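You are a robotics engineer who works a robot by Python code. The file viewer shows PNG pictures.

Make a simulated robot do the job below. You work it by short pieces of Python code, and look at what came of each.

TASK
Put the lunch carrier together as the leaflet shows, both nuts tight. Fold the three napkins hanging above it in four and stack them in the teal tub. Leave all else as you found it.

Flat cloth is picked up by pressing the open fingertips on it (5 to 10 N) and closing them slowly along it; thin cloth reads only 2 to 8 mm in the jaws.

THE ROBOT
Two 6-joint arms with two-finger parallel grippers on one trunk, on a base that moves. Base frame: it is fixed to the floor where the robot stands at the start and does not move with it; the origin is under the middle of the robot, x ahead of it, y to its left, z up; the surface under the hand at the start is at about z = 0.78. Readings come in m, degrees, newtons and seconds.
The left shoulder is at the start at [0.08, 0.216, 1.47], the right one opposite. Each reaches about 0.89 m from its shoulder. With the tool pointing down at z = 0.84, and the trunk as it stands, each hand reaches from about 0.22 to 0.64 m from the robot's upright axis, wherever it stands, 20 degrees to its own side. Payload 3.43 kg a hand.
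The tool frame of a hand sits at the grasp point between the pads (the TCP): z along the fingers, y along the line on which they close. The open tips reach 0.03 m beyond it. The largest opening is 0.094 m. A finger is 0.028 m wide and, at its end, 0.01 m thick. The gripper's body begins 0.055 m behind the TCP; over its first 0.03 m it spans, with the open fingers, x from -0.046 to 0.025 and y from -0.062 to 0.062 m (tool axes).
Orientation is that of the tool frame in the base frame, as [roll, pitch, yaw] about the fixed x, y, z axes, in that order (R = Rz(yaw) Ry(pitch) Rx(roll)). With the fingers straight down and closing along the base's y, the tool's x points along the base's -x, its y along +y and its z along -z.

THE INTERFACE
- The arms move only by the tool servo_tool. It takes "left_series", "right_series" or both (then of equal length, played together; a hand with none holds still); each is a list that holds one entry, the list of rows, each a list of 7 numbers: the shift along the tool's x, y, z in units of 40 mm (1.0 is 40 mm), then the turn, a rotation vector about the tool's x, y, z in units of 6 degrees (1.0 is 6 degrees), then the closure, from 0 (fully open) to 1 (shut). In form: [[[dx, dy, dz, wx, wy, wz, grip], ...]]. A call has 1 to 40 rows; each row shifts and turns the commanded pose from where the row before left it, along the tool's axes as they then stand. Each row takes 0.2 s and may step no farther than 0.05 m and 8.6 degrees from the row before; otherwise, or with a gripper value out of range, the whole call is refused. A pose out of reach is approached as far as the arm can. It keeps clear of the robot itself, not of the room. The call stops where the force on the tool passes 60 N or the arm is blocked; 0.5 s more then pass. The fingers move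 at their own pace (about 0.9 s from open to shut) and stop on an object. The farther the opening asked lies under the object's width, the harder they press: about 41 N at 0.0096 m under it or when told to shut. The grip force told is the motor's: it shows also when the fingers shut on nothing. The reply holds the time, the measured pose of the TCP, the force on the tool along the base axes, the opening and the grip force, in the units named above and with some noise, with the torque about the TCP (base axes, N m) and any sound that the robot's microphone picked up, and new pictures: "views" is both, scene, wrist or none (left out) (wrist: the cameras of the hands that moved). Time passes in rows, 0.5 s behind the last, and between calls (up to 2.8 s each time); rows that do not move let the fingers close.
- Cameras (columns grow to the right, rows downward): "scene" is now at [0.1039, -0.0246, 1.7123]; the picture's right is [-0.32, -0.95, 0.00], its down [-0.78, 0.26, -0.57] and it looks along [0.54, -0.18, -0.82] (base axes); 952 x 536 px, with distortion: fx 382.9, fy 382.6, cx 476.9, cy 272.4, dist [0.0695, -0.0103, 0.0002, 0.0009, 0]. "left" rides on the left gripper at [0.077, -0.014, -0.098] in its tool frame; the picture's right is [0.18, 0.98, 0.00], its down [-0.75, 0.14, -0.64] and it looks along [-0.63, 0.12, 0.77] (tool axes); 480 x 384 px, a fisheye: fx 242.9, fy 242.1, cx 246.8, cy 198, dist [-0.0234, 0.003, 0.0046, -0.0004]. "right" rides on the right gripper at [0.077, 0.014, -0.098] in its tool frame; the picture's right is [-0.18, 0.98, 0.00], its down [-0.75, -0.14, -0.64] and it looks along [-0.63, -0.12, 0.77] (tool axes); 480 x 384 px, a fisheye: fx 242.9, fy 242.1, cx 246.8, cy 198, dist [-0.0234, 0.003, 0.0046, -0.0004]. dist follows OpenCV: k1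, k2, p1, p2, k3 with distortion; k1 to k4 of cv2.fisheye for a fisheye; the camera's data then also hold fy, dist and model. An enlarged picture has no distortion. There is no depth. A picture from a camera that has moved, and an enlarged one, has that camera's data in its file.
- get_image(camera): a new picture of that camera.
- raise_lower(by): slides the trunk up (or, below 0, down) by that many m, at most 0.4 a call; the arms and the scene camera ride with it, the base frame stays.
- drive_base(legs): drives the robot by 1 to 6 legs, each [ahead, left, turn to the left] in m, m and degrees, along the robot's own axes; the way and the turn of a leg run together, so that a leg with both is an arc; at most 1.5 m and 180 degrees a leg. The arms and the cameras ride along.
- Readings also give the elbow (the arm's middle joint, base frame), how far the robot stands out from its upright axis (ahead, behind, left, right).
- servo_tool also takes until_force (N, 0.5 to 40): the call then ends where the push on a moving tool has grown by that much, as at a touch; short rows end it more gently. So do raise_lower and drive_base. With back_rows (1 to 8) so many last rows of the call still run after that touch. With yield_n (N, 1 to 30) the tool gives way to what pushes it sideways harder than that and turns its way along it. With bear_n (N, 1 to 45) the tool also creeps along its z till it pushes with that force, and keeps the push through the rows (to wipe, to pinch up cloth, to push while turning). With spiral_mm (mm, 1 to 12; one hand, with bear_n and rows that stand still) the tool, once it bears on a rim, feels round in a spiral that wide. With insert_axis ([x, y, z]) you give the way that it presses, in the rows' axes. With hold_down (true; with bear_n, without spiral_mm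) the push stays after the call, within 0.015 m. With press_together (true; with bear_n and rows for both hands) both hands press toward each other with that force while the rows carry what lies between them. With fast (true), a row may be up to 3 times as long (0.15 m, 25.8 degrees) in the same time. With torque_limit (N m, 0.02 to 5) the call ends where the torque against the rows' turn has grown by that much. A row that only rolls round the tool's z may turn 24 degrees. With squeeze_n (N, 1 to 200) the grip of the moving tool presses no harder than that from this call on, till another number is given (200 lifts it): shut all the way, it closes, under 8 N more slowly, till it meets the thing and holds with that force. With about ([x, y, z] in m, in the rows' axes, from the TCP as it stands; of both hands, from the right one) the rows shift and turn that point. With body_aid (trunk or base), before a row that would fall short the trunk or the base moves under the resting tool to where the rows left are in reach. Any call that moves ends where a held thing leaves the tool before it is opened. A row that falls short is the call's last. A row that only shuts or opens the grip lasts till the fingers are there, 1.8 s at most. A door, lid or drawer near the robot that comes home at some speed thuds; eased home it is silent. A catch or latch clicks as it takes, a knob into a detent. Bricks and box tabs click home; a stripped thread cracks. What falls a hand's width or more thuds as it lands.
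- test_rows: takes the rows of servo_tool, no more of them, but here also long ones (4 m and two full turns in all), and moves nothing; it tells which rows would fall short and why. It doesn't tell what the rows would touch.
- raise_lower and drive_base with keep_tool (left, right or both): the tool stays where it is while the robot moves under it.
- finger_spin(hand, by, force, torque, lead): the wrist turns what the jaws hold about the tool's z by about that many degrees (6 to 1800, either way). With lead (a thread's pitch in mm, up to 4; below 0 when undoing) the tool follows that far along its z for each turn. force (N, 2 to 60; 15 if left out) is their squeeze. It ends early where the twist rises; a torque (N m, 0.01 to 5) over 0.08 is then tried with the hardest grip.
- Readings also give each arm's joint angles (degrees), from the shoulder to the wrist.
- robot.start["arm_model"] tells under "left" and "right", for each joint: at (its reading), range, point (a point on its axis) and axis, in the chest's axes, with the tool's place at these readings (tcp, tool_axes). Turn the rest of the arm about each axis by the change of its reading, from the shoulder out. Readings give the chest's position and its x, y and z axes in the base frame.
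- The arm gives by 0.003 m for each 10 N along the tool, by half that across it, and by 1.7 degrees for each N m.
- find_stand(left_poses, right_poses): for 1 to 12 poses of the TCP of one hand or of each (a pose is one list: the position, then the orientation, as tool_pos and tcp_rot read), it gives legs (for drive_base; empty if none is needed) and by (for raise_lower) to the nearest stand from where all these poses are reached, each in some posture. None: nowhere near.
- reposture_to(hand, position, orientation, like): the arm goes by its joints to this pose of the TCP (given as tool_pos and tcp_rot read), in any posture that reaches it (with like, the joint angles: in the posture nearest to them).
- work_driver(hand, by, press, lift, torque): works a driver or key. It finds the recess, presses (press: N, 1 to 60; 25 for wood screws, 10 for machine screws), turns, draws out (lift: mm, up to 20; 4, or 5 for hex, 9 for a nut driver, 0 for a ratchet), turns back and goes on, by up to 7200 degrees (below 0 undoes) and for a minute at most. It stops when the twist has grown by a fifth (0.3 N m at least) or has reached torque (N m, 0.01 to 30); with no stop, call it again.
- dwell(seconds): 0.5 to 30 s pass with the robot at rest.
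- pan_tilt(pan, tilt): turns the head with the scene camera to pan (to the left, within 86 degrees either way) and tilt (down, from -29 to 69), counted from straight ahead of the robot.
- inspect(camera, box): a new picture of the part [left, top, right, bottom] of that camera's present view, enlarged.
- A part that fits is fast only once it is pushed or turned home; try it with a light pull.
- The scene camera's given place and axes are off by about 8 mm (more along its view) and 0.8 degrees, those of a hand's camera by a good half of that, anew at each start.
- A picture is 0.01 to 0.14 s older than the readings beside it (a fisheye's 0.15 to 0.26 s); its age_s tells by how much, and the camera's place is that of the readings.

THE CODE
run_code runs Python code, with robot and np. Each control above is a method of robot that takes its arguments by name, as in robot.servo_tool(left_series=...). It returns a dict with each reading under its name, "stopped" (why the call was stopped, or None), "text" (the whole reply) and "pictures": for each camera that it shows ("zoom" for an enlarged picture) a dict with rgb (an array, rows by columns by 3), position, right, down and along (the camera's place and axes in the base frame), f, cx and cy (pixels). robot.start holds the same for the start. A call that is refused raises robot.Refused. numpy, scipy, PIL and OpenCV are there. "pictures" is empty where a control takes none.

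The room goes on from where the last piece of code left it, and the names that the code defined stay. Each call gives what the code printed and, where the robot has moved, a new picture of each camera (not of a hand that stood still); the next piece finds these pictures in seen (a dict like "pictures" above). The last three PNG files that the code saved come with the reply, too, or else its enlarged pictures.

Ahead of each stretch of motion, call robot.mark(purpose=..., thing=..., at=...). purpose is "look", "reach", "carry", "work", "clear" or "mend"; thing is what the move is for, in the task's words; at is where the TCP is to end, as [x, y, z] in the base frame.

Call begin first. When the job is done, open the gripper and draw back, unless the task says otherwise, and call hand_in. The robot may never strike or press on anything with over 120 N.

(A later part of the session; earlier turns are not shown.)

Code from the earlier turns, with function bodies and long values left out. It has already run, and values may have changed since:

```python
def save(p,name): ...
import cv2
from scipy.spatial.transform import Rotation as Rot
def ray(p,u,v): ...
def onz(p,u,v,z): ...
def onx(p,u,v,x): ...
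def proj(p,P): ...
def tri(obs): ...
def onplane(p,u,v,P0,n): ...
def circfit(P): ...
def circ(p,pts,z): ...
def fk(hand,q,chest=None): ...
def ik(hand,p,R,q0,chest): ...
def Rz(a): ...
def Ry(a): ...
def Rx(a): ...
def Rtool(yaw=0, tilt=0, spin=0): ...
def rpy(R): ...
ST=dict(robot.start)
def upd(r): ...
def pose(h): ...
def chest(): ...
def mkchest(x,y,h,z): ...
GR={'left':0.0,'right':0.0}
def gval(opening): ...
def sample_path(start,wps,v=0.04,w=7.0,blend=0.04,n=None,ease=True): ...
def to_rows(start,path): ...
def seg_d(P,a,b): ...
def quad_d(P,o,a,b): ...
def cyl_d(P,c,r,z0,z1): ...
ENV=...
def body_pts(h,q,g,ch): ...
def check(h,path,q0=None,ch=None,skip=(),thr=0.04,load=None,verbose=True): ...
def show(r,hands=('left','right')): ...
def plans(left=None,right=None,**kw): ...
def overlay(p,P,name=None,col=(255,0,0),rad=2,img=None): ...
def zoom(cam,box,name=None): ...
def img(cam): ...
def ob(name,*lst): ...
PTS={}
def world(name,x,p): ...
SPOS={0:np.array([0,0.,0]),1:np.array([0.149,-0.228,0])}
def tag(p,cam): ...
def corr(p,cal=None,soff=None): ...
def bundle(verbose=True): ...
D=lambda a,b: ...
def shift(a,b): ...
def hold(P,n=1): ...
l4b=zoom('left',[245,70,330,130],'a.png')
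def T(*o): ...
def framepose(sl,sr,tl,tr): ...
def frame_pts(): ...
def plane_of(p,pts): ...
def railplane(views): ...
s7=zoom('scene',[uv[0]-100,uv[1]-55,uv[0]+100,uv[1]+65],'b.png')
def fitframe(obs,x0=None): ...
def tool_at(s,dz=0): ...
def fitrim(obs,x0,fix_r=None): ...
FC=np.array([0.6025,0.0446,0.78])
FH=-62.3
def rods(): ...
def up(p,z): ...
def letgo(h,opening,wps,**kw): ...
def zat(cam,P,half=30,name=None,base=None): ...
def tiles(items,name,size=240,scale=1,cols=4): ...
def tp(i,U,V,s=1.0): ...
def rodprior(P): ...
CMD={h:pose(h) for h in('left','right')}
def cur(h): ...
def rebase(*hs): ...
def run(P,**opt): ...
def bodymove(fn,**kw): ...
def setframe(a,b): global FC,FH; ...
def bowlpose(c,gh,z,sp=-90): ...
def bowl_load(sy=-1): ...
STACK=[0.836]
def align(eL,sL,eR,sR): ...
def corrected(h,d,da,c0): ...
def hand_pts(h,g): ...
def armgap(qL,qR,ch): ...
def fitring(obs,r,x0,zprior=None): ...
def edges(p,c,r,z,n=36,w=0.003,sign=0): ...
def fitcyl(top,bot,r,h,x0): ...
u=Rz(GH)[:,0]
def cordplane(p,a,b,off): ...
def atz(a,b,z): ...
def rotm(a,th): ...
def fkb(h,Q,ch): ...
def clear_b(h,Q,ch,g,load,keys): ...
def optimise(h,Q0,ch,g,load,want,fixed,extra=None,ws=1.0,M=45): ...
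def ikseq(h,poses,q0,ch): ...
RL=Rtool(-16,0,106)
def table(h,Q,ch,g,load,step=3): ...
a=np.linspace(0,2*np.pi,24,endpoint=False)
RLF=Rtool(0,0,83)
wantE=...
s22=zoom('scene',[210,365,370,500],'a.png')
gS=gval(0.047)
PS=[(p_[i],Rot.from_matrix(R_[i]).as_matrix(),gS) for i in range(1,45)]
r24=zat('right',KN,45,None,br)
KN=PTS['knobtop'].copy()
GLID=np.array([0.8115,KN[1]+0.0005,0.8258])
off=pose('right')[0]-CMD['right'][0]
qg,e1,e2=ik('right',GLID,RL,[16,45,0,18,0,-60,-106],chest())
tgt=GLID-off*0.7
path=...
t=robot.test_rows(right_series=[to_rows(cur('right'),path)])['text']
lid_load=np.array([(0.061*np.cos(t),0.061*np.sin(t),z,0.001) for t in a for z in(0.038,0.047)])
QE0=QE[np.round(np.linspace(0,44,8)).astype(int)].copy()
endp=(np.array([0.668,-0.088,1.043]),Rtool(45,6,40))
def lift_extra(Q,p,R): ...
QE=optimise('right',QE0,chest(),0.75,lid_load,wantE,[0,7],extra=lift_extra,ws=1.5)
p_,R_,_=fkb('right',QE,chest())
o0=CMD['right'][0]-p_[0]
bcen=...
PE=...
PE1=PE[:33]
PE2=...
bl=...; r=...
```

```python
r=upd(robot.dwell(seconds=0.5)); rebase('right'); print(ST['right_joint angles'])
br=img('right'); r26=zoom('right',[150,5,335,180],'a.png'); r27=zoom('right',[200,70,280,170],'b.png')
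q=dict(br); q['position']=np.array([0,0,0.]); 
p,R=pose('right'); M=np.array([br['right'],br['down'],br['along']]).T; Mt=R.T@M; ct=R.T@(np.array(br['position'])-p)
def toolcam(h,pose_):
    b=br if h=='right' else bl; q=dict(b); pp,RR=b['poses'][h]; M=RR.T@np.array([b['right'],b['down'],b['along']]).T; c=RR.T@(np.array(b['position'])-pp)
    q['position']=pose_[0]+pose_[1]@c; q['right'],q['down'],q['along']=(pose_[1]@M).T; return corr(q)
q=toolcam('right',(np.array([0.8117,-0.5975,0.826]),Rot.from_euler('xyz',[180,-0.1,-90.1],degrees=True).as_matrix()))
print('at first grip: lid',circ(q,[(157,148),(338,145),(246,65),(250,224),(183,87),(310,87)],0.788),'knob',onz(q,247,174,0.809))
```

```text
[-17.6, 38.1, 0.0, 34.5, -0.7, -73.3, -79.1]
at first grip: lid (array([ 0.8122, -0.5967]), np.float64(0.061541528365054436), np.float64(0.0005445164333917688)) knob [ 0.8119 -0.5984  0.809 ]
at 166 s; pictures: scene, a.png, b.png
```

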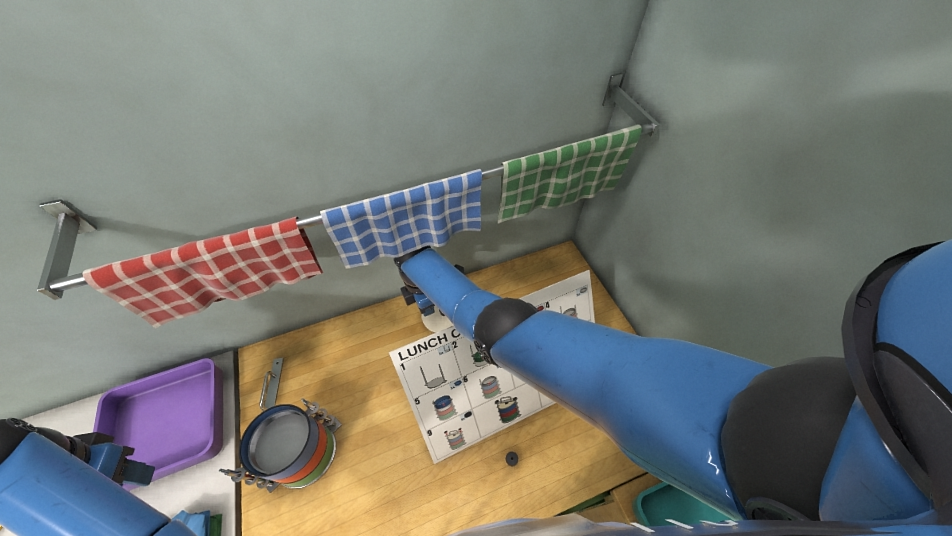

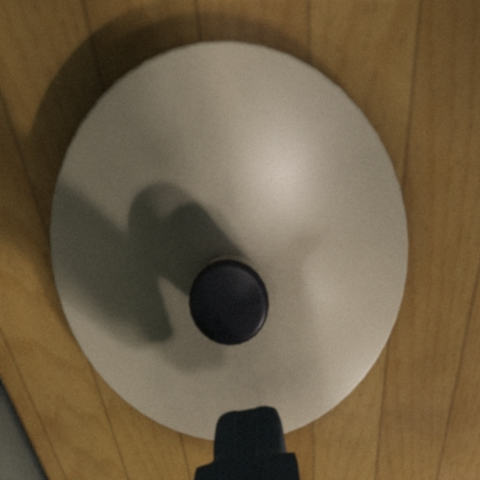

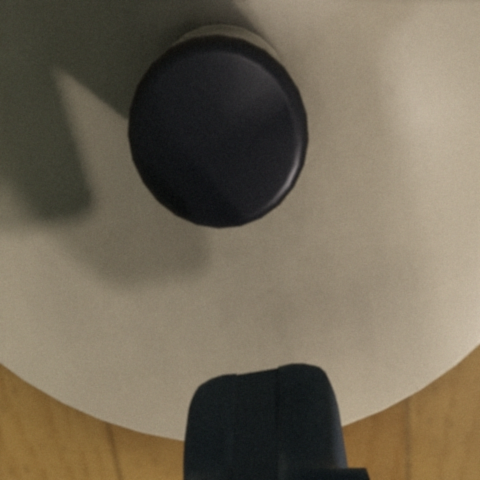

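```python
lc=circ(corr(r26),[(50,230),(225,41),(408,250),(95,105),(350,100),(110,392),(345,400)],0.788); print(lc)
for z in(0.805,0.809,0.813): print(z,circ(corr(r27),[(128,130),(215,35),(308,135),(220,228)],z))
print('table back edge',[onz(corr(br),u_,v_,0.779) for u_,v_ in[(97,10),(125,130),(170,240)]])
K2=np.r_[circ(corr(r27),[(128,130),(215,35),(308,135),(220,228)],0.809)[0],0.8205]; K2[:2]=(K2[:2]+lc[0])/2
p,R=pose('right'); RL2=Rtool(0,0,95)
path=sample_path((p,R,1.0),[(up(p*0.6+K2*0.4,0.856),RL2,gval(0.04),0.008),(up(K2,0.848),RL2,gval(0.047),0.012),(K2,RL2,None,0.012)],blend=0.006)
qs=check('right',path,thr=0.04); c=clear_b('right',np.array(qs),chest(),gS,None,['leaflet','napkins']); print({k:np.round(v.min(1),3) for k,v in c.items()},np.round(np.array(qs)[:,3]))
```

```text
(array([ 0.8219, -0.3247]), np.float64(0.061610821144771025), np.float64(0.00046417700848730425))
0.805 (array([ 0.8215, -0.3252]), np.float64(0.012971904337600156), np.float64(2.805861232048172e-05))
0.809 (array([ 0.8213, -0.3262]), np.float64(0.012633496894957786), np.float64(2.7326627018774835e-05))
0.813 (array([ 0.821 , -0.3272]), np.float64(0.012295089452333477), np.float64(2.6594641705656938e-05))
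table back edge [array([ 0.922, -0.409,  0.779]), array([ 0.9198, -0.3004,  0.779 ]), array([ 0.9136, -0.1611,  0.779 ])]
right n 8 ikerr 2.4mm 0.5deg @7 jump 16 qend [-13, 45, 0, 12, 0, -57, -82] {'table': (0.012, 'hand', 7), 'leaflet': (0.017, 'fore', 4), 'napkins': (0.006, 'fore', 0)}
{'leaflet': array([0.026, 0.023, 0.022, 0.02 , 0.02 , 0.021, 0.037, 0.032]), 'napkins': array([0.008, 0.009, 0.011, 0.013, 0.016, 0.02 , 0.018, 0.022])} [35. 36. 37. 36. 34. 28. 12. 12.]
at 166 s; pictures: none, as the robot has not moved
```

```python
K2=np.array([0.8216,-0.3248,0.8205])
robot.mark(purpose='mend',thing='lid',at=K2.tolist())
r=bodymove(robot.raise_lower,by=-0.006)
p,R=CMD['right']
path=sample_path((p,R,gval(0.047)),[(up(p*0.6+K2*0.4,0.852),RL2,gval(0.047),0.006),(up(K2,0.848),RL2,gval(0.047),0.01)],blend=0.006)
path2=sample_path(path[-1],[(K2,RL2,None,0.01)])
qs=check('right',path+path2,thr=0.04)
t=robot.test_rows(right_series=[to_rows(cur('right'),path+path2)])['text']; print(t)
if t.startswith('every'):
    r=run({'right':path}); r=run({'right':path2},until_force=6)
    r28=zoom('right',[190,110,310,230],'a.png')
    r=run({'right':[(*CMD['right'],1.0)]},squeeze_n=25)
    r29=zoom('right',[190,110,310,230],'b.png')
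```

```text
t 166.5 stopped None
  left [0.6151, 0.2603, 0.9584] [179.8, -0.1, 168.9] F [-0.5, -2.0, 0.7] T [0.28, -0.16, 0.08] gap 0.0312 0.0
  right [0.8158, -0.2846, 0.8509] [179.4, -0.8, -83.0] F [0.7, -0.1, -0.9] T [-0.05, 0.01, 0.08] gap 0.0 30.4
  | stops so far: 1
  chest [0.2186, -0.2309, 1.4488] [0.2177, -0.2314, -0.1] [array([0.3, 0.1, 0.2]), array([-0.3,  0.4, -0.2])]
right n 11 ikerr 0.0mm 0.0deg @10 jump 10 qend [-13, 46, 0, 13, 0, -58, -82] {'table': (0.011, 'hand', 10), 'leaflet': (0.011, 'fore', 7), 'napkins': (0.012, 'fore', 2)}
every row is in reach
t 168.2 stopped None
  right [0.8212, -0.324, 0.848] [179.9, 0.1, -85.0] F [-0.5, -0.8, 0.2] T [0.13, 0.06, -0.03] gap 0.0472 0.0
  | right joints allow a turn about the tool's z of: [250.0, -90.0]
  | stops so far: 1
   meas-cmd right [-0.4  0.8  0. ] [0.09 0.11 0.  ]
t 169.8 stopped None
  right [0.8215, -0.3244, 0.8207] [179.9, 0.1, -85.1] F [0.0, -1.4, 0.4] T [0.16, 0.13, 0.02] gap 0.0472 0.2
  | right joints allow a turn about the tool's z of: [250.0, -90.0]
  | stops so far: 1
   meas-cmd right [-0.1  0.4  0.2] [ 0.09  0.11 -0.1 ]
t 171.7 stopped None
  right [0.8212, -0.3243, 0.8208] [179.9, 0.1, -85.0] F [-0.2, -1.2, 2.1] T [0.07, 0.24, -0.08] gap 0.0244 22.8
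  | right joints allow a turn about the tool's z of: [250.0, -90.0]
  | stops so far: 1
   meas-cmd right [-0.4  0.5  0.3] [0.09 0.11 0.  ]
at 172 s; pictures: scene, right, left, a.png, b.png
```

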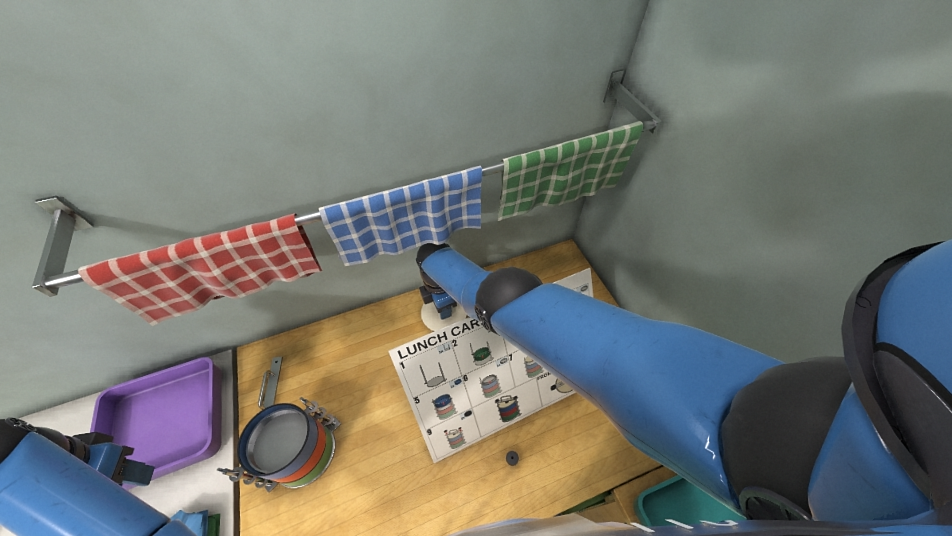

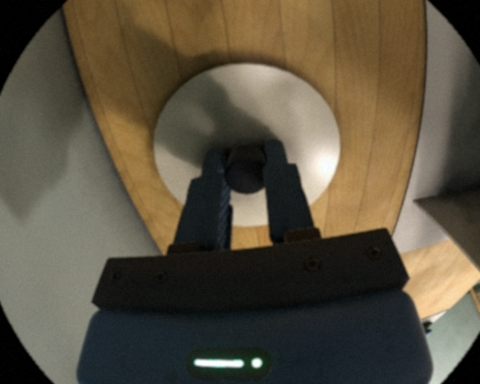

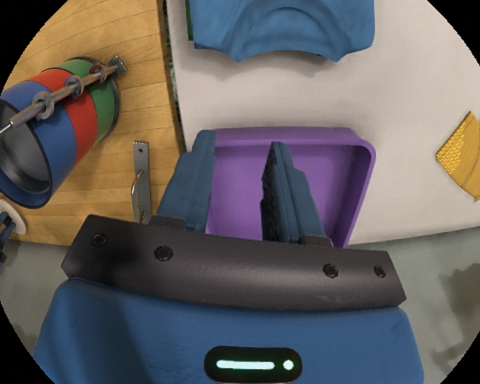

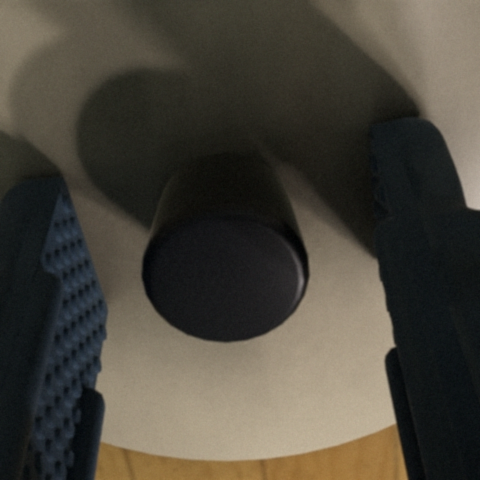

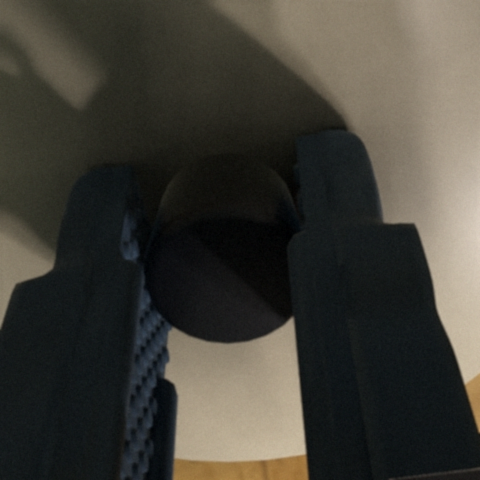

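```python
lid_load=np.array([(0.0615*np.cos(t),0.0615*np.sin(t),z,0.001) for t in a for z in(0.033,0.042)])
GLID=pose('right')[0]
QE0=QE[[0,18,22,26,31,37,44]].copy(); QE0[0]=ik('right',*pose('right'),ST['right_joint angles'],chest())[0]; QE0[-1]=ik('right',np.array([0.668,-0.088,1.04]),Rtool(45,4,40),QE0[-1],chest())[0]
QF=optimise('right',QE0,chest(),0.75,lid_load,wantE,[0,6],extra=lift_extra,ws=1.5,M=31); table('right',QF,chest(),0.75,lid_load,3)
p_,R_,_=fkb('right',QF,chest()); o0=CMD['right'][0]-p_[0]
PF=[(p_[i]+o0,Rot.from_matrix(R_[i]).as_matrix(),1.0) for i in range(1,31)]
print(robot.test_rows(right_series=[to_rows(cur('right'),PF)])['text'])
robot.mark(purpose='carry',thing='lid',at=up(bcen,0.965).tolist())
r=run(hold({'right':PF[:4]},1)); r30=zoom('right',[190,110,310,230],'a.png')
r=upd(robot.dwell(seconds=1.0)); show(r,('right',)); r31=zoom('right',[190,110,310,230],'b.png')
```

```text
cost 70 {'leaflet': (0.024, 15), 'napkins': (0.007, 16), 'rail': (0.053, 27), 'wall': (0.042, 3), 'wallR': (0.355, 0), 'prop': (0.078, 8), 'rods': (0.02, 29), 'stack': (0.054, 26)}
0 [-13  45   0  15   0 -60 -82] [ 0.8212 -0.3243  0.8208] [-0.  0. -1.] [0.028 0.025]
3 [-16  44   0  21   0 -65 -77] [ 0.8262 -0.291   0.8417] [-0. -0. -1.] [0.037 0.011]
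6 [-21  43   0  26   0 -69 -73] [ 0.8173 -0.2491  0.8527] [-0. -0. -1.] [0.035 0.008]
9 [-26  41   0  30   0 -72 -68] [ 0.7989 -0.2048  0.8594] [ 0.  0. -1.] [0.03 0.01]
12 [-31  40   0  35   0 -75 -64] [ 0.776  -0.1637  0.8674] [ 0. -0. -1.] [0.025 0.011]
15 [-35  38   0  41   0 -79 -60] [ 0.753  -0.1313  0.8789] [ 0.   -0.01 -1.  ] [0.024 0.007]
18 [-38  35   0  49   0 -84 -55] [ 0.7334 -0.1119  0.8954] [ 0.   -0.01 -1.  ] [0.027 0.008]
21 [-39  33   0  58   0 -90 -51] [ 0.7186 -0.1031  0.9215] [-0. -0. -1.] [0.041 0.012]
24 [-40  31   0  67   0 -98 -47] [ 0.7066 -0.0999  0.9579] [-0. -0. -1.] [0.035 0.023]
27 [ -42   29    0   77    0 -106  -44] [ 0.6915 -0.0967  0.9992] [ 0.01  0.01 -1.  ] [0.047 0.035]
30 [ -44   27    0   88    0 -111  -41] [ 0.668 -0.088  1.04 ] [ 0.05  0.05 -1.  ] [0.055 0.046]
every row is in reach
t 173.4 stopped None
  right [0.8246, -0.2782, 0.8459] [179.7, -0.1, -86.3] F [0.3, -0.9, 0.0] T [0.13, 0.11, -0.02] gap 0.0244 22.5
  | right joints allow a turn about the tool's z of: [240.0, -90.0]
  | stops so far: 1
   meas-cmd right [-0.4 -0.1 -0. ] [ 0.03  0.15 -0.06]
t 174.4 stopped None
  right [0.8247, -0.278, 0.8459] [179.7, -0.1, -86.3] F [0.4, -0.7, 0.1] T [0.11, 0.13, -0.03] gap 0.0244 21.9
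  | stops so far: 1
at 174 s; pictures: scene, right, a.png, b.png
```

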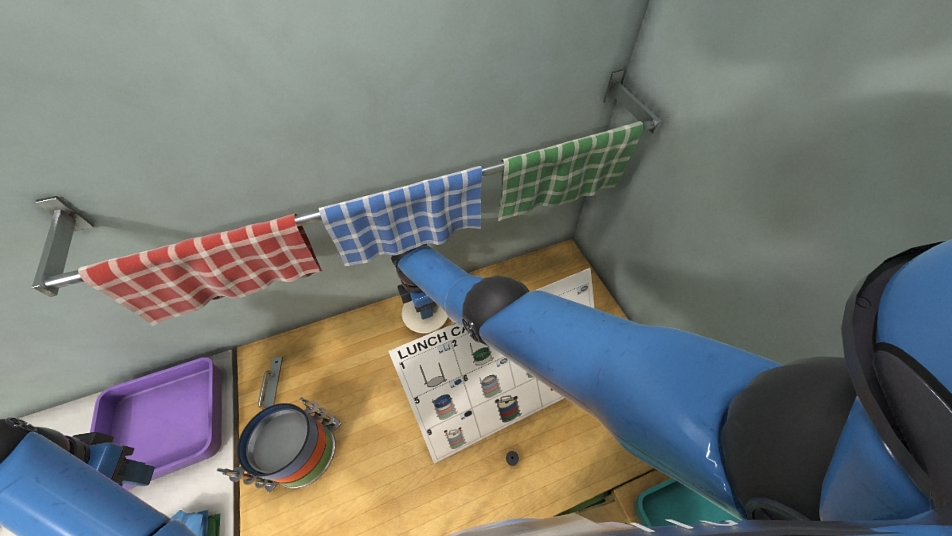

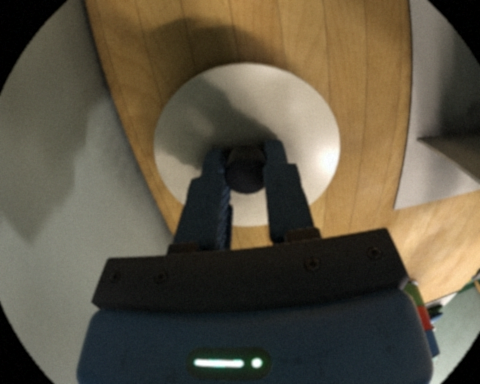

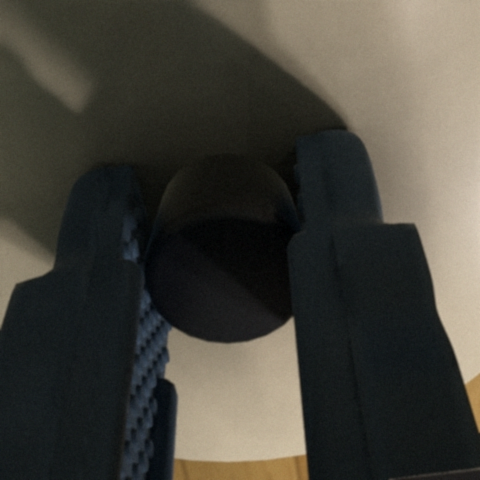

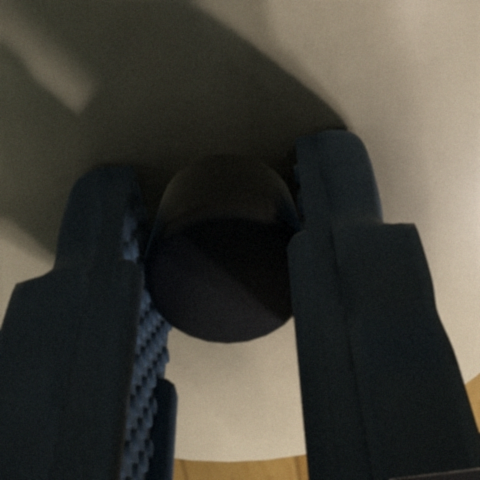

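```python
PF2=sample_path(PF[-1],[((0.635,-0.03,1.044),Rtool(45,2,39),1.0,0.02),(up(bcen,1.038),RLF,1.0,0.02),(up(bcen,0.98),RLF,1.0,0.015)],blend=0.008)
path=PF[4:]+PF2; print(len(path)); check('right',PF2,q0=QF[-1],load=lid_load,thr=0.04)
t=robot.test_rows(right_series=[to_rows(cur('right'),path)])['text']; print(t)
if t.startswith('every'):
    r=run(hold({'right':path},1))
    r25=zoom('right',[135,35,360,245],'a.png'); l25=zoom('left',[0,60,110,220],'b.png'); s25=zoom('scene',[210,365,370,500],'c.png')
```

```text
39
right n 13 ikerr 0.0mm 0.0deg @7 jump 4 qend [-58, 39, 0, 56, 0, -95, -25] {'rods': (0.008, 'load', 9), 'stack': (0.01, 'load', 12)}
right hand would fall short: row 34, 35 (row 34: the arm would meet the robot's body; short by 0.011 m and 0.0 degrees; no clear posture reaches the last pose from here; it does with the base 0.0 m ahead and 0.1 to the left; it does with the tool turned by [12.0, 9.0, 0.0] degrees about the base axes; with body_aid the robot looks for a place from which the rows are in reach)
at 174 s; pictures: scene
```

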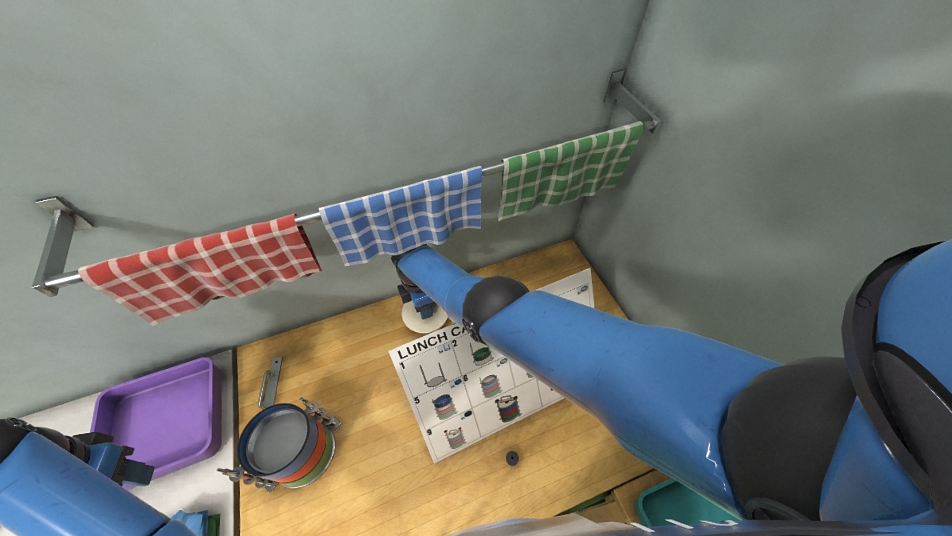

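```python
def tr(**P): return robot.test_rows(**{h+'_series':[to_rows(cur(h),p)] for h,p in P.items()})['text']
pl,Rl,gl=cur('left'); base=[PF[10],PF[20],PF[-1]]
for z in(1.04,1.02,1.0,0.98,0.962):
    pa=base+[((0.635,-0.03,1.044),RLF,1),(up(bcen,z),RLF,1)]; pa=[(np.array(p,float),R,g) for p,R,g in pa]
    print(z,tr(right=pa)[:110]); print('   left away:',tr(right=pa,left=[(pl+[-0.1,0.12,0],Rl,gl)]*len(pa))[:110])
```

```text
1.04 right hand would fall short: row 5 (row 5: the arm would meet the robot's body; short by 0.018 m and 0.0 degre
   left away: right hand would fall short: row 5 (row 5: the arm would meet the robot's body; short by 0.018 m and 0.0 degre
1.02 right hand would fall short: row 5 (row 5: the arm would meet the robot's body; short by 0.019 m and 0.0 degre
   left away: right hand would fall short: row 5 (row 5: the arm would meet the robot's body; short by 0.019 m and 0.0 degre
1.0 right hand would fall short: row 5 (row 5: the arm would meet the robot's body; short by 0.021 m and 0.0 degre
   left away: right hand would fall short: row 5 (row 5: the arm would meet the robot's body; short by 0.021 m and 0.0 degre
0.98 right hand would fall short: row 5 (row 5: the arm would meet the robot's body; short by 0.023 m and 0.0 degre
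   left away: right hand would fall short: row 5 (row 5: the arm would meet the robot's body; short by 0.023 m and 0.0 degre
0.962 right hand would fall short: row 5 (row 5: the arm would meet the robot's body; short by 0.025 m and 0.0 degre
   left away: right hand would fall short: row 5 (row 5: the arm would meet the robot's body; short by 0.025 m and 0.0 degre
at 174 s; pictures: scene
```

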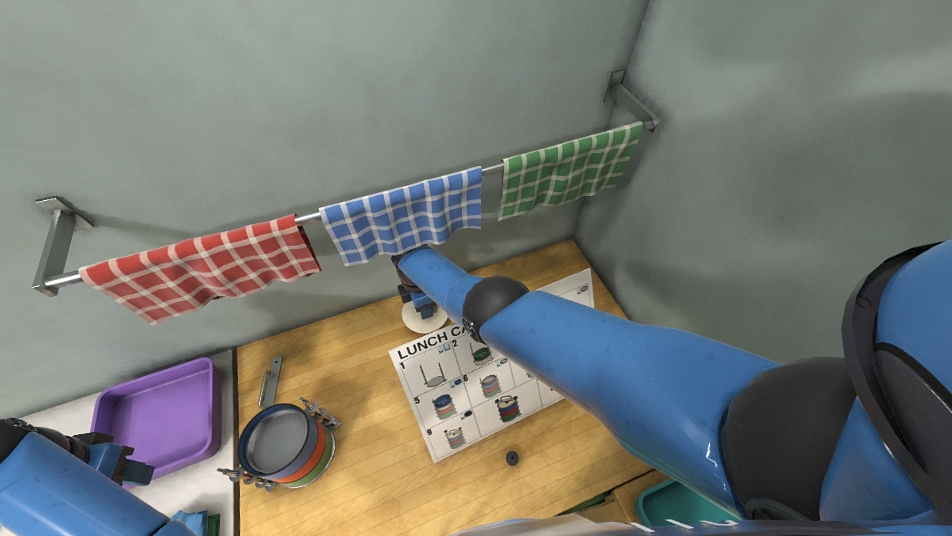

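```python
r=run({'right':PF[4:]})
ch=chest()
for dx in(-0.03,-0.065):
    for h in('left','right'): p,R=pose(h); check(h,[(p+[dx,0,0],R,GR[h])],ch=(ch[0]+[dx,0,0],ch[1]),load=lid_load if h=='right' else None,thr=0.05)
if not r['stopped']:
    r=bodymove(robot.drive_base,legs=[[-0.065,0,0]])
    STAND=3; SPOS[3]=np.array([*ST['robot x, y, heading'][:2],0])
    P=plans(right=[((0.602,-0.03,1.042),Rtool(45,2,39),1.0,0.02),(up(bcen,1.038),RLF,1.0,0.02),(up(bcen,0.98),RLF,1.0,0.015)],blend=0.008)
    check('right',P['right'],load=lid_load,thr=0.04); t=tr(right=P['right']+[(up(bcen,0.96),RLF,1)]); print(t)
    if t.startswith('every') and ST['right_finger_gap']>0.02:
        r=run(hold(P,2))
        r25=zoom('right',[135,35,360,245],'a.png'); l25=zoom('left',[0,60,130,220],'b.png'); s25=zoom('scene',[200,350,360,480],'c.png')
```

```text
t 180.0 stopped None
  right [0.6676, -0.0878, 1.0396] [-177.4, 2.7, -94.9] F [0.8, -1.3, -1.4] T [0.21, 0.22, -0.09] gap 0.0244 22.1
  | right joints allow a turn about the tool's z of: [210.0, -130.0]
  | stops so far: 1
   meas-cmd right [-0.8  0.7 -0.1] [-0.36  0.    0.03]
left n 1 ikerr 0.0mm 0.0deg @0 jump 0 qend [41, 11, 0, 97, 0, -108, -52] {}
right n 1 ikerr 0.0mm 0.0deg @0 jump 0 qend [-44, 27, 0, 88, 0, -111, -41] {'leaflet': (0.046, 'load', 0), 'rods': (0.022, 'load', 0)}
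left n 1 ikerr 0.0mm 0.0deg @0 jump 0 qend [41, 11, 0, 97, 0, -108, -52] {}
right n 1 ikerr 0.0mm 0.0deg @0 jump 0 qend [-44, 27, 0, 88, 0, -111, -41] {'leaflet': (0.044, 'load', 0), 'rods': (0.025, 'load', 0)}
t 181.6 stopped None
  left [0.5454, 0.2598, 0.9603] [179.8, 0.1, 168.9] F [-0.2, -1.8, 0.5] T [0.26, 0.02, 0.08] gap 0.0312 0.1
  right [0.5981, -0.0876, 1.0414] [-177.1, 3.0, -94.9] F [0.3, -1.4, -0.5] T [0.33, 0.17, -0.04] gap 0.0244 22.0
  | stops so far: 1
  chest [0.1464, -0.2311, 1.4483] [0.15, -0.233, -0.2] [array([-0.5, -0. ,  0.3]), array([-0.7,  1.3, -0.3])]
right n 12 ikerr 0.0mm 0.0deg @6 jump 7 qend [-53, 51, 0, 33, 0, -85, -30] {'rods': (0.008, 'load', 8), 'stack': (0.01, 'load', 11)}
every row is in reach
t 184.4 stopped None
  right [0.6052, 0.0465, 0.9769] [179.8, 0.0, -97.1] F [1.0, -0.7, -0.4] T [0.1, 0.19, 0.1] gap 0.0244 22.0
  | right joints allow a turn about the tool's z of: [200.0, -140.0]
  | stops so far: 1
   meas-cmd right [ 3.8  0.9 -3.1] [ 0.02  0.2  -0.1 ]
at 184 s; pictures: scene, right, left, a.png, b.png, c.png
```

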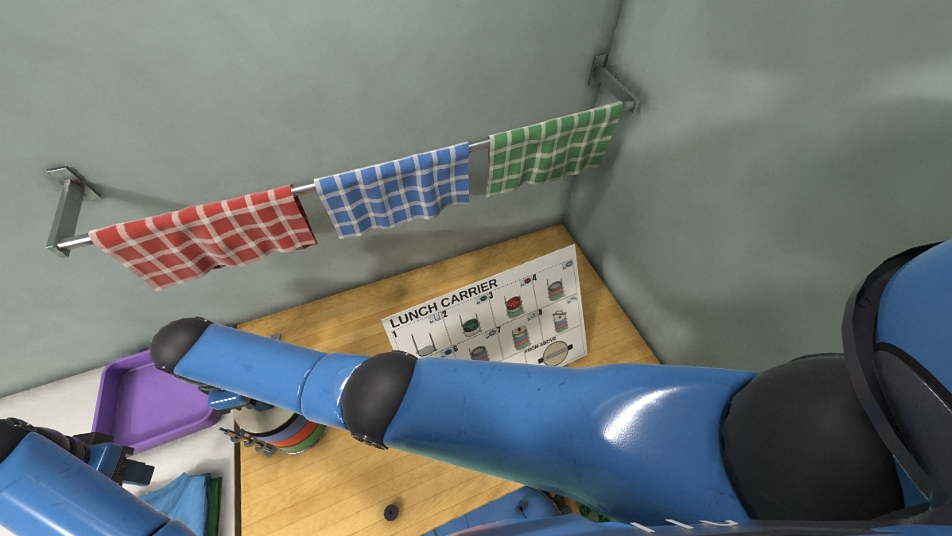

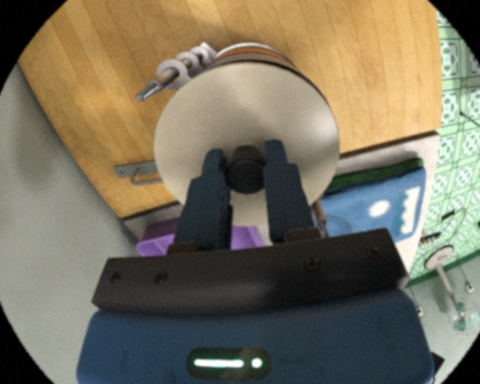

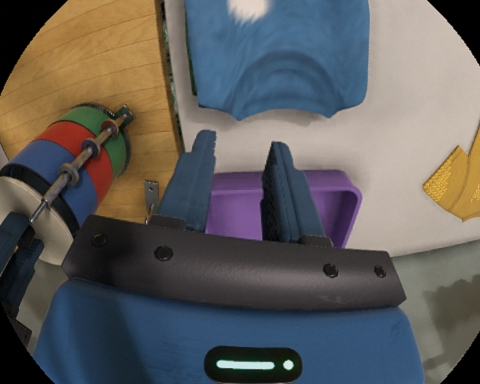

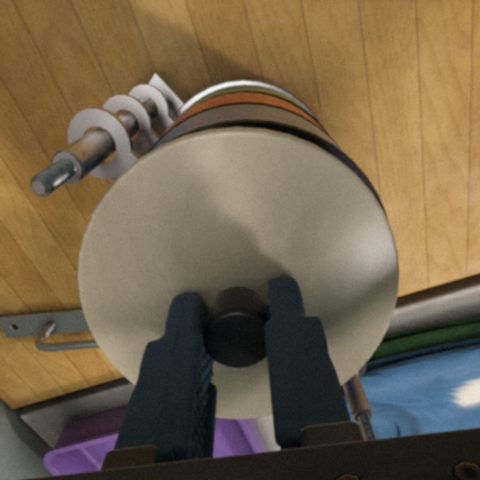

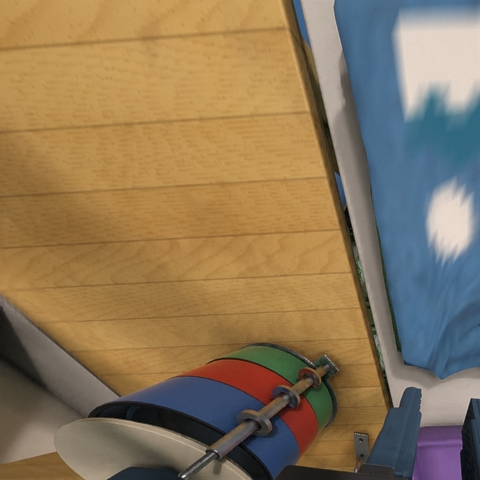

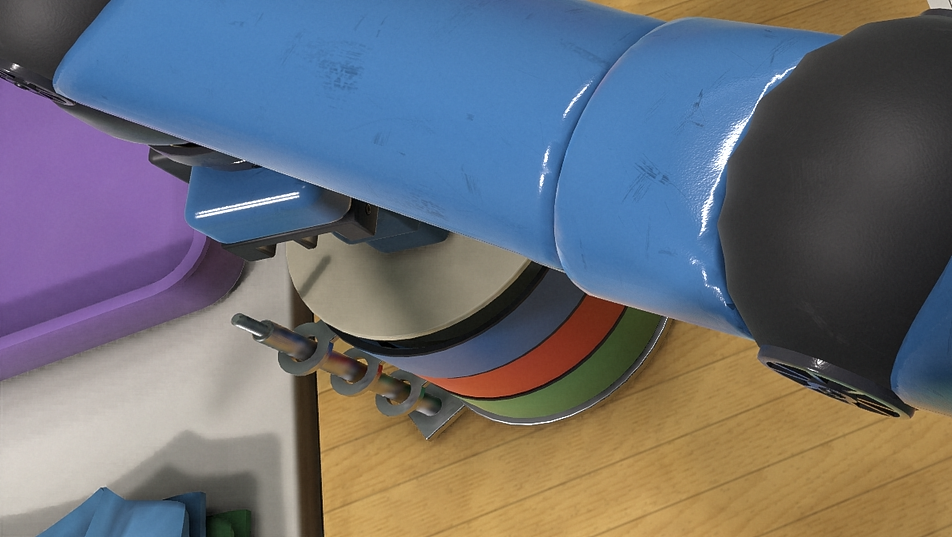

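```python
p,R=pose('right'); zl=p[2]-0.0328
c1=circ(corr(r25),[(79,275),(240,129),(399,268),(130,170),(345,173),(115,368),(365,360),(245,417)],zl); c2=circ(corr(s25),[(287,255),(300,297),(345,330),(400,336),(460,318),(520,268)],zl)
print(c1,c2,p)
tR=onz(corr(r25),39,187,0.9743); tL=onz(corr(s25),236,319,0.9743); print(tR,tL,rods(),circ(corr(s25),[(345,342),(400,356),(460,346),(510,315),(548,272)],0.9265))
d=np.r_[bcen[:2]+((tR+tL)/2-FC)[:2]-(c1[0]+c2[0])/2,0]; print(d)
```

```text
(array([0.6054, 0.0454]), np.float64(0.06059544595560798), np.float64(0.000848372731281341)) (array([0.6056, 0.0453]), np.float64(0.06034245895195454), np.float64(0.00041888476074296993)) [0.6052 0.0465 0.9769]
[ 0.6358 -0.0199  0.9743] [0.5655 0.1107 0.9743] (array([0.5653, 0.1104, 0.78  ]), array([ 0.636 , -0.0196,  0.78  ])) (array([0.6007, 0.0455]), np.float64(0.06008386682720089), np.float64(0.000555140008349192))
[-0.0041  0.0003  0.    ]
at 184 s; pictures: none, as the robot has not moved
```

```python
c=CMD['right'][0]+[-0.0047,0.0001,0]; z0=c[2]
P=plans(right=[(up(c,z0-0.002),None,1.0,0.003),(up(c,z0-0.019),None,1.0,0.003)],blend=0)
r=run(P,until_force=6)
r32=zoom('right',[135,35,360,245],'a.png'); l32=zoom('left',[0,150,90,270],'b.png'); s32=zoom('scene',[215,380,335,470],'c.png')
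```

```text
t 186.9 stopped stopped in row 9 (right hand): the force on the tool changed by as much as was asked; the commanded pose now lies on the row's line, as far along as the tool got
  right [0.6011, 0.048, 0.9627] [179.9, 0.1, -97.1] F [1.3, -0.9, 1.1] T [0.28, 0.19, 0.08] gap 0.0244 22.4
  | right joints allow a turn about the tool's z of: [200.0, -140.0]
  | stops so far: 1
  | stopped in row 9 (right hand): the force on the tool changed by as much as was asked; the commanded pose now lies on the row's line, as far along as the tool got
   meas-cmd right [4.4 2.3 1.7] [ 0.11  0.09 -0.1 ]
at 187 s; pictures: scene, right, a.png, b.png, c.png
```

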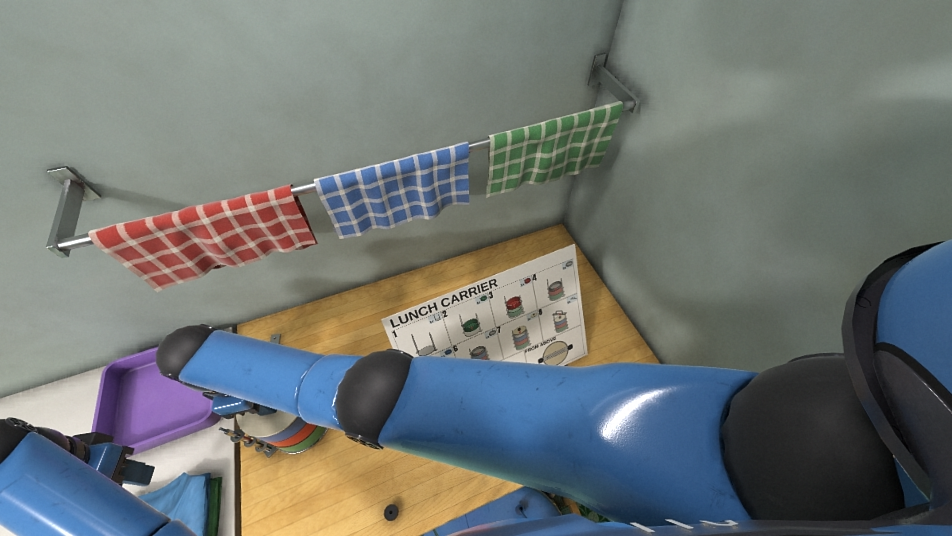

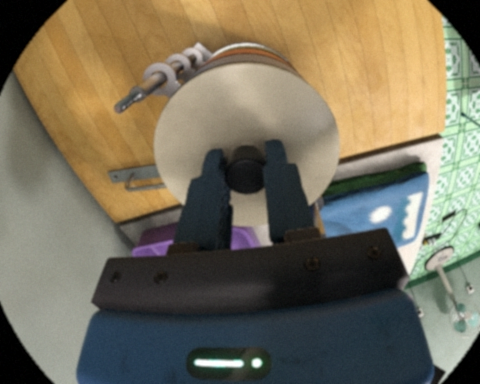

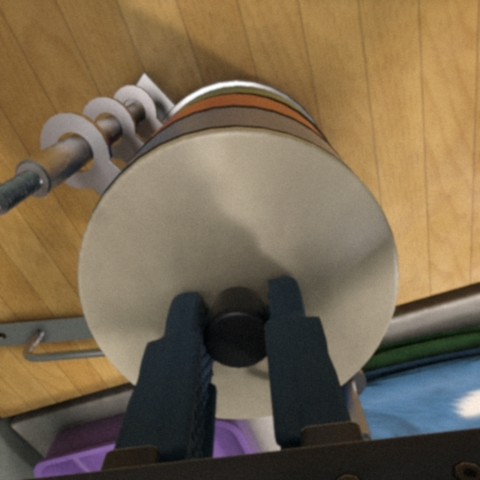

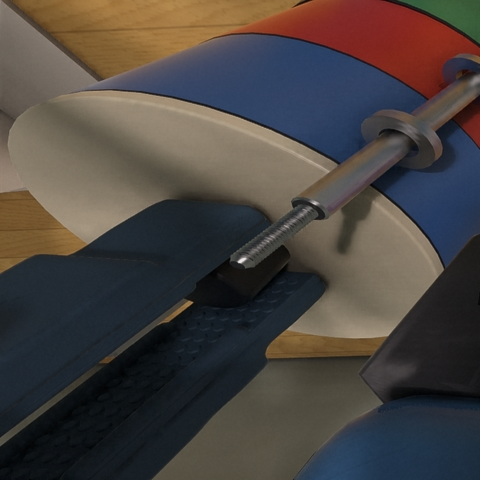

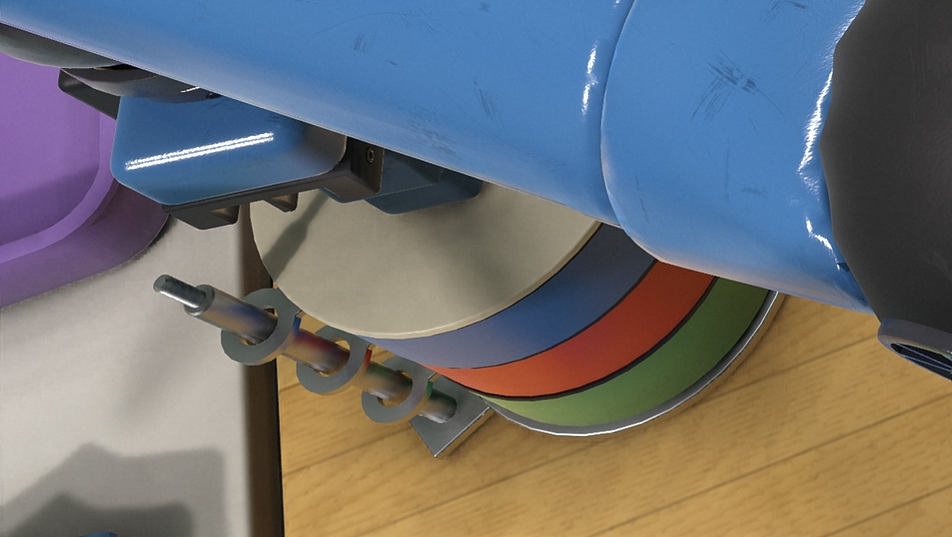

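```python
robot.mark(purpose='clear',thing='lid',at=[0.6,0.046,1.0])
g=gval(0.044); r=run({'right':[(*CMD['right'],g)]}); rebase()
p,R=pose('right'); N2=PTS['nut2'].copy(); RN2=Rtool(0,0,60)
P=plans(right=[(up(p,1.0),R,g,0.02),(up(p-u*0.09,1.015),Rtool(55,3,28),g),((0.46,-0.2,0.96),Rtool(45,3,25),g,0.045),(up(N2,0.89),RN2,g,0.045)],blend=0.02)
check('right',P['right'],thr=0.04); t=tr(**P); print(t)
robot.mark(purpose='reach',thing='nut',at=up(N2,0.811).tolist())
if t.startswith('every'): r=run(hold(P,1))
s33=zoom('scene',[225,315,345,465],'a.png'); l33=zoom('left',[125,165,185,230],'b.png')
s34=zoom('scene',[250,325,320,410],'c.png')
```

```text
t 187.6 stopped None
  right [0.6, 0.0466, 0.9621] [179.8, 0.0, -97.1] F [1.2, -1.0, 0.2] T [0.32, 0.3, 0.05] gap 0.0442 0.0
  | right joints allow a turn about the tool's z of: [200.0, -140.0]
  | stops so far: 1
   meas-cmd right [-1.1 -1.4 -0.6] [-0.09  0.11  0.  ]
right n 15 ikerr 0.0mm 0.0deg @2 jump 16 qend [-22, -21, 0, 117, 0, -96, -38] {'stack': (0.014, 'hand', 0)}
every row is in reach
t 191.2 stopped None
  right [0.443, -0.3622, 0.8911] [179.8, 0.0, -119.7] F [0.3, -0.7, 0.6] T [0.18, 0.06, 0.1] gap 0.0442 0.1
  | right joints allow a turn about the tool's z of: [210.0, -130.0]
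  | stops so far: 1
   meas-cmd right [2.1 0.5 1.1] [0.1  0.17 0.3 ]
at 191 s; pictures: scene, right, a.png, b.png, c.png
```

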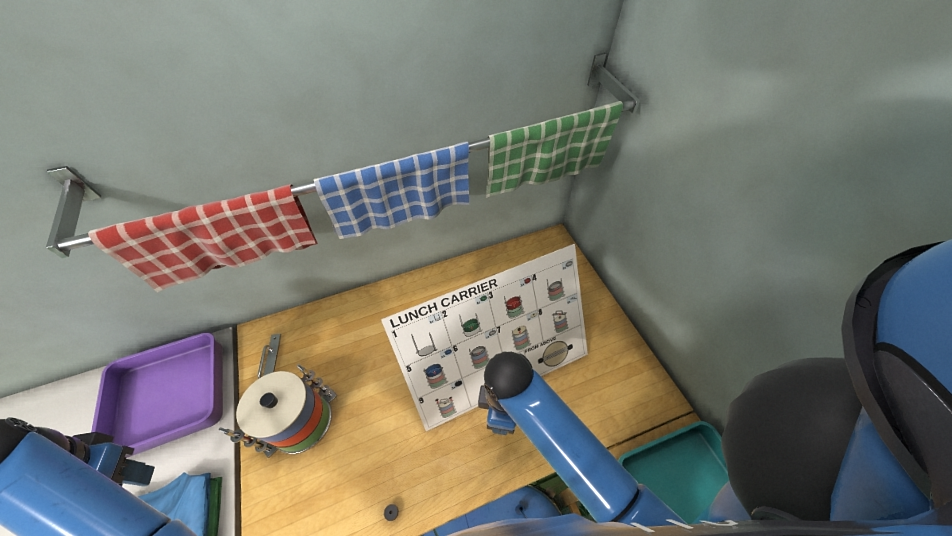

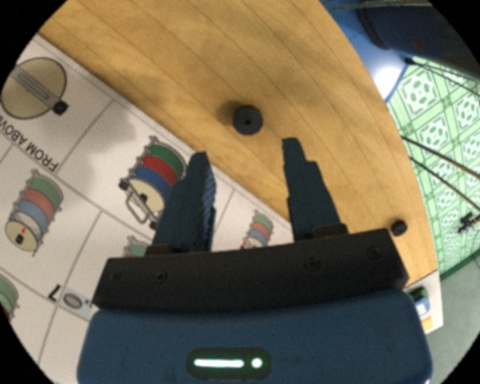

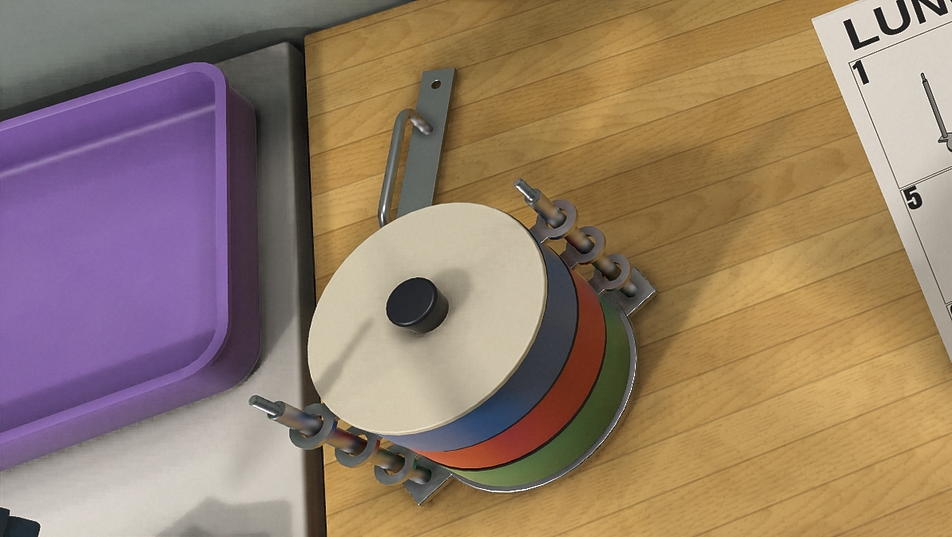

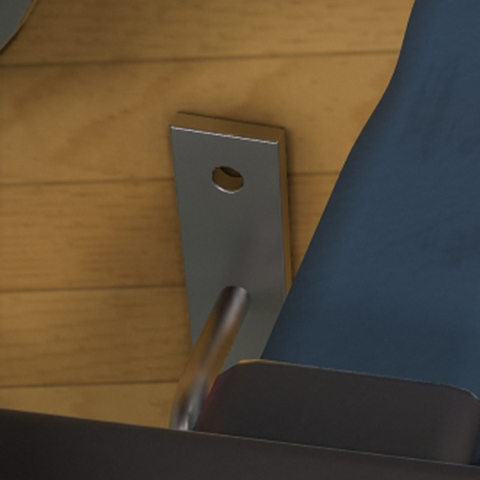

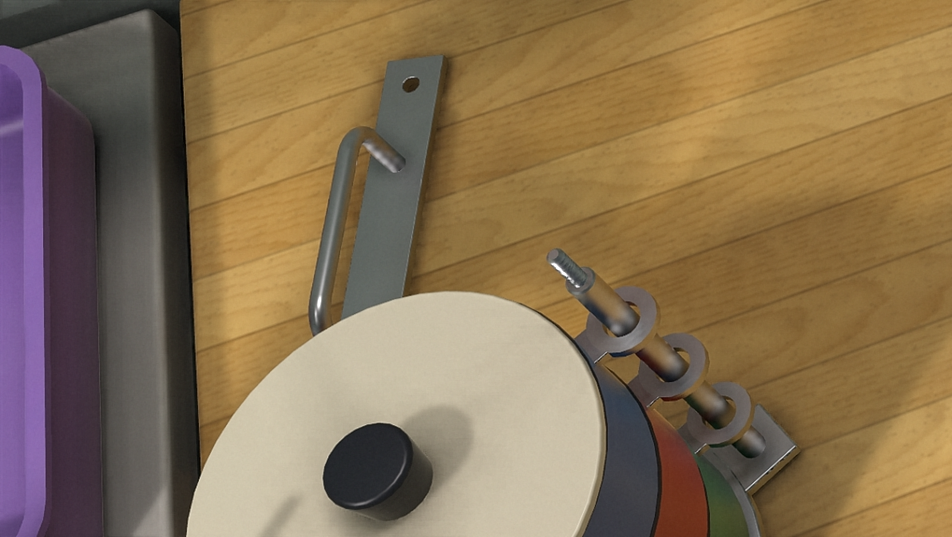

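```python
hN=onz(corr(l33),228,179,0.784); hF=onz(corr(s34),411,84,0.784); print(hN,PTS['hNear'],hF,np.linalg.norm(hN-hF))
hN=PTS['hNear'].copy(); he=(hF-hN); he[2]=0; he/=np.linalg.norm(he); hn=np.array([-he[1],he[0],0]); hc=(hN+hF)/2; HH=np.degrees(np.arctan2(he[1],he[0])); print(hc,HH)
for p_,pts in((s7,[(470,100),(455,86),(440,76),(430,92),(420,145),(408,195),(406,215),(418,235),(438,248)]),(s34,[(399,165),(378,144),(360,135),(348,150),(334,230),(319,305)])):
    print([tuple(np.round([(W-hc)@he,W[2]-0.779],4).tolist()) for W in[onplane(corr(p_),u_,v_,hc,hn) for u_,v_ in pts]])
print('loop dia',np.linalg.norm(onz(corr(s34),324,230,0.82)-onz(corr(s34),344,234,0.82)))
tL=onz(corr(s33),254,401,0.9743); tR=onz(corr(s33),518,184,0.9743); print(tL,tR,np.linalg.norm(tL-tR)); setframe(tL,tR); GH=FH+90; u=Rz(GH)[:,0]
# thread pitch from the close side view l4b
q=corr(l4b); zs=np.linspace(0.955,0.971,320); s0=np.array([*PTS['shL'][:2]]); G=cv2.cvtColor(l4b['rgb'],cv2.COLOR_RGB2GRAY).astype(np.float32)
toward=(q['position'][:2]-s0); toward/=np.linalg.norm(toward)
uv=proj(q,np.c_[np.tile(s0+toward*0.0025,(320,1)),zs]).astype(np.float32); off=np.array([55,205])-proj(q,np.r_[s0,0.963])[0]; uv[:,0]+=off[0]
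v=cv2.remap(G,uv[None,:,0],uv[None,:,1],cv2.INTER_LINEAR)[0]; v=(v-cv2.GaussianBlur(v[None],(0,0),15)[0])*np.hanning(320)
F=np.abs(np.fft.rfft(v,8192)); fr=np.fft.rfftfreq(8192,zs[1]-zs[0]); m=(fr>400)&(fr<3000); print('pitch mm',1000/fr[m][F[m].argmax()])
r35=zat('right',N2,22,'a.png')
```

```text
[0.6836 0.1207 0.784 ] [0.6837 0.1222 0.7841] [0.8291 0.0917 0.784 ] 0.148340715269357
[0.7564 0.1069 0.784 ] -11.83439871149531
[(0.0399, 0.0052), (0.04, 0.0215), (0.0382, 0.0365), (0.0267, 0.0421), (-0.0012, 0.0407), (-0.0275, 0.0415), (-0.0368, 0.0396), (-0.0416, 0.0261), (-0.0408, 0.0066)]
[(0.0403, 0.0032), (0.041, 0.0219), (0.0383, 0.0362), (0.0293, 0.0427), (-0.0021, 0.0419), (-0.0311, 0.0424)]
loop dia 0.008044505227639807
[0.5649 0.1101 0.9743] [ 0.6346 -0.0197  0.9743] 0.1473529891043111
pitch mm 0.8120237401958493
at 191 s; pictures: a.png
```

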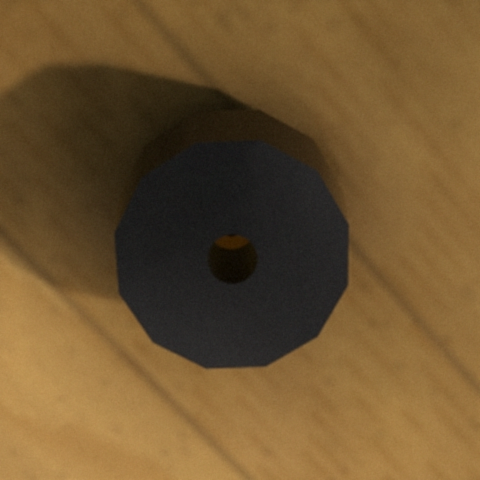

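```python
STACK[0]=0.931; ENV['lidknob']=lambda P:cyl_d(P,FC,0.0125,0.9,0.952)
rebase(); GHd=up(hc,0.830); RH=Rtool(0,0,HH); g=gval(0.03)
P=plans(left=[((0.68,0.215,0.915),RH,g),((0.75,0.135,0.872),RH,g,0.03),(up(hc,0.866),RH,g,0.02)],blend=0.02)
check('left',P['left']+[(GHd,RH,g)],thr=0.04); t=tr(left=P['left']+[(GHd,RH,g)]); print(t)
robot.mark(purpose='reach',thing='handle bar',at=GHd.tolist())
if t.startswith('every'):
    r=run(hold(P,2))
    l36=zoom('left',[170,0,330,200],'a.png')
    overlay(corr(l36),[hN,hc+he*-0.04+[0,0,0.0],up(hc-he*0.025,0.8245),up(hc,0.8245),up(hc+he*0.025,0.8245)],'a.png',col=(0,255,0))
```

```text
left n 11 ikerr 0.0mm 0.0deg @10 jump 18 qend [13, 40, 0, 27, 0, -67, -25] {'table': (0.02, 'hand', 10), 'napkins': (0.01, 'fore', 7), 'handle': (0.007, 'hand', 10), 'purple': (0.011, 'hand', 6), 'stack': (0.017, 'hand', 10)}
every row is in reach
t 193.6 stopped None
  left [0.7566, 0.1067, 0.8661] [179.9, 0.0, 168.3] F [0.1, -2.5, -0.3] T [0.37, 0.07, 0.04] gap 0.0312 0.1
  | left joints allow a turn about the tool's z of: [140.0, -190.0]
  | stops so far: 1
   meas-cmd left [ 0.2 -0.2  0.1] [ 0.1  -0.02  0.13]
at 194 s; pictures: scene, left, a.png
```

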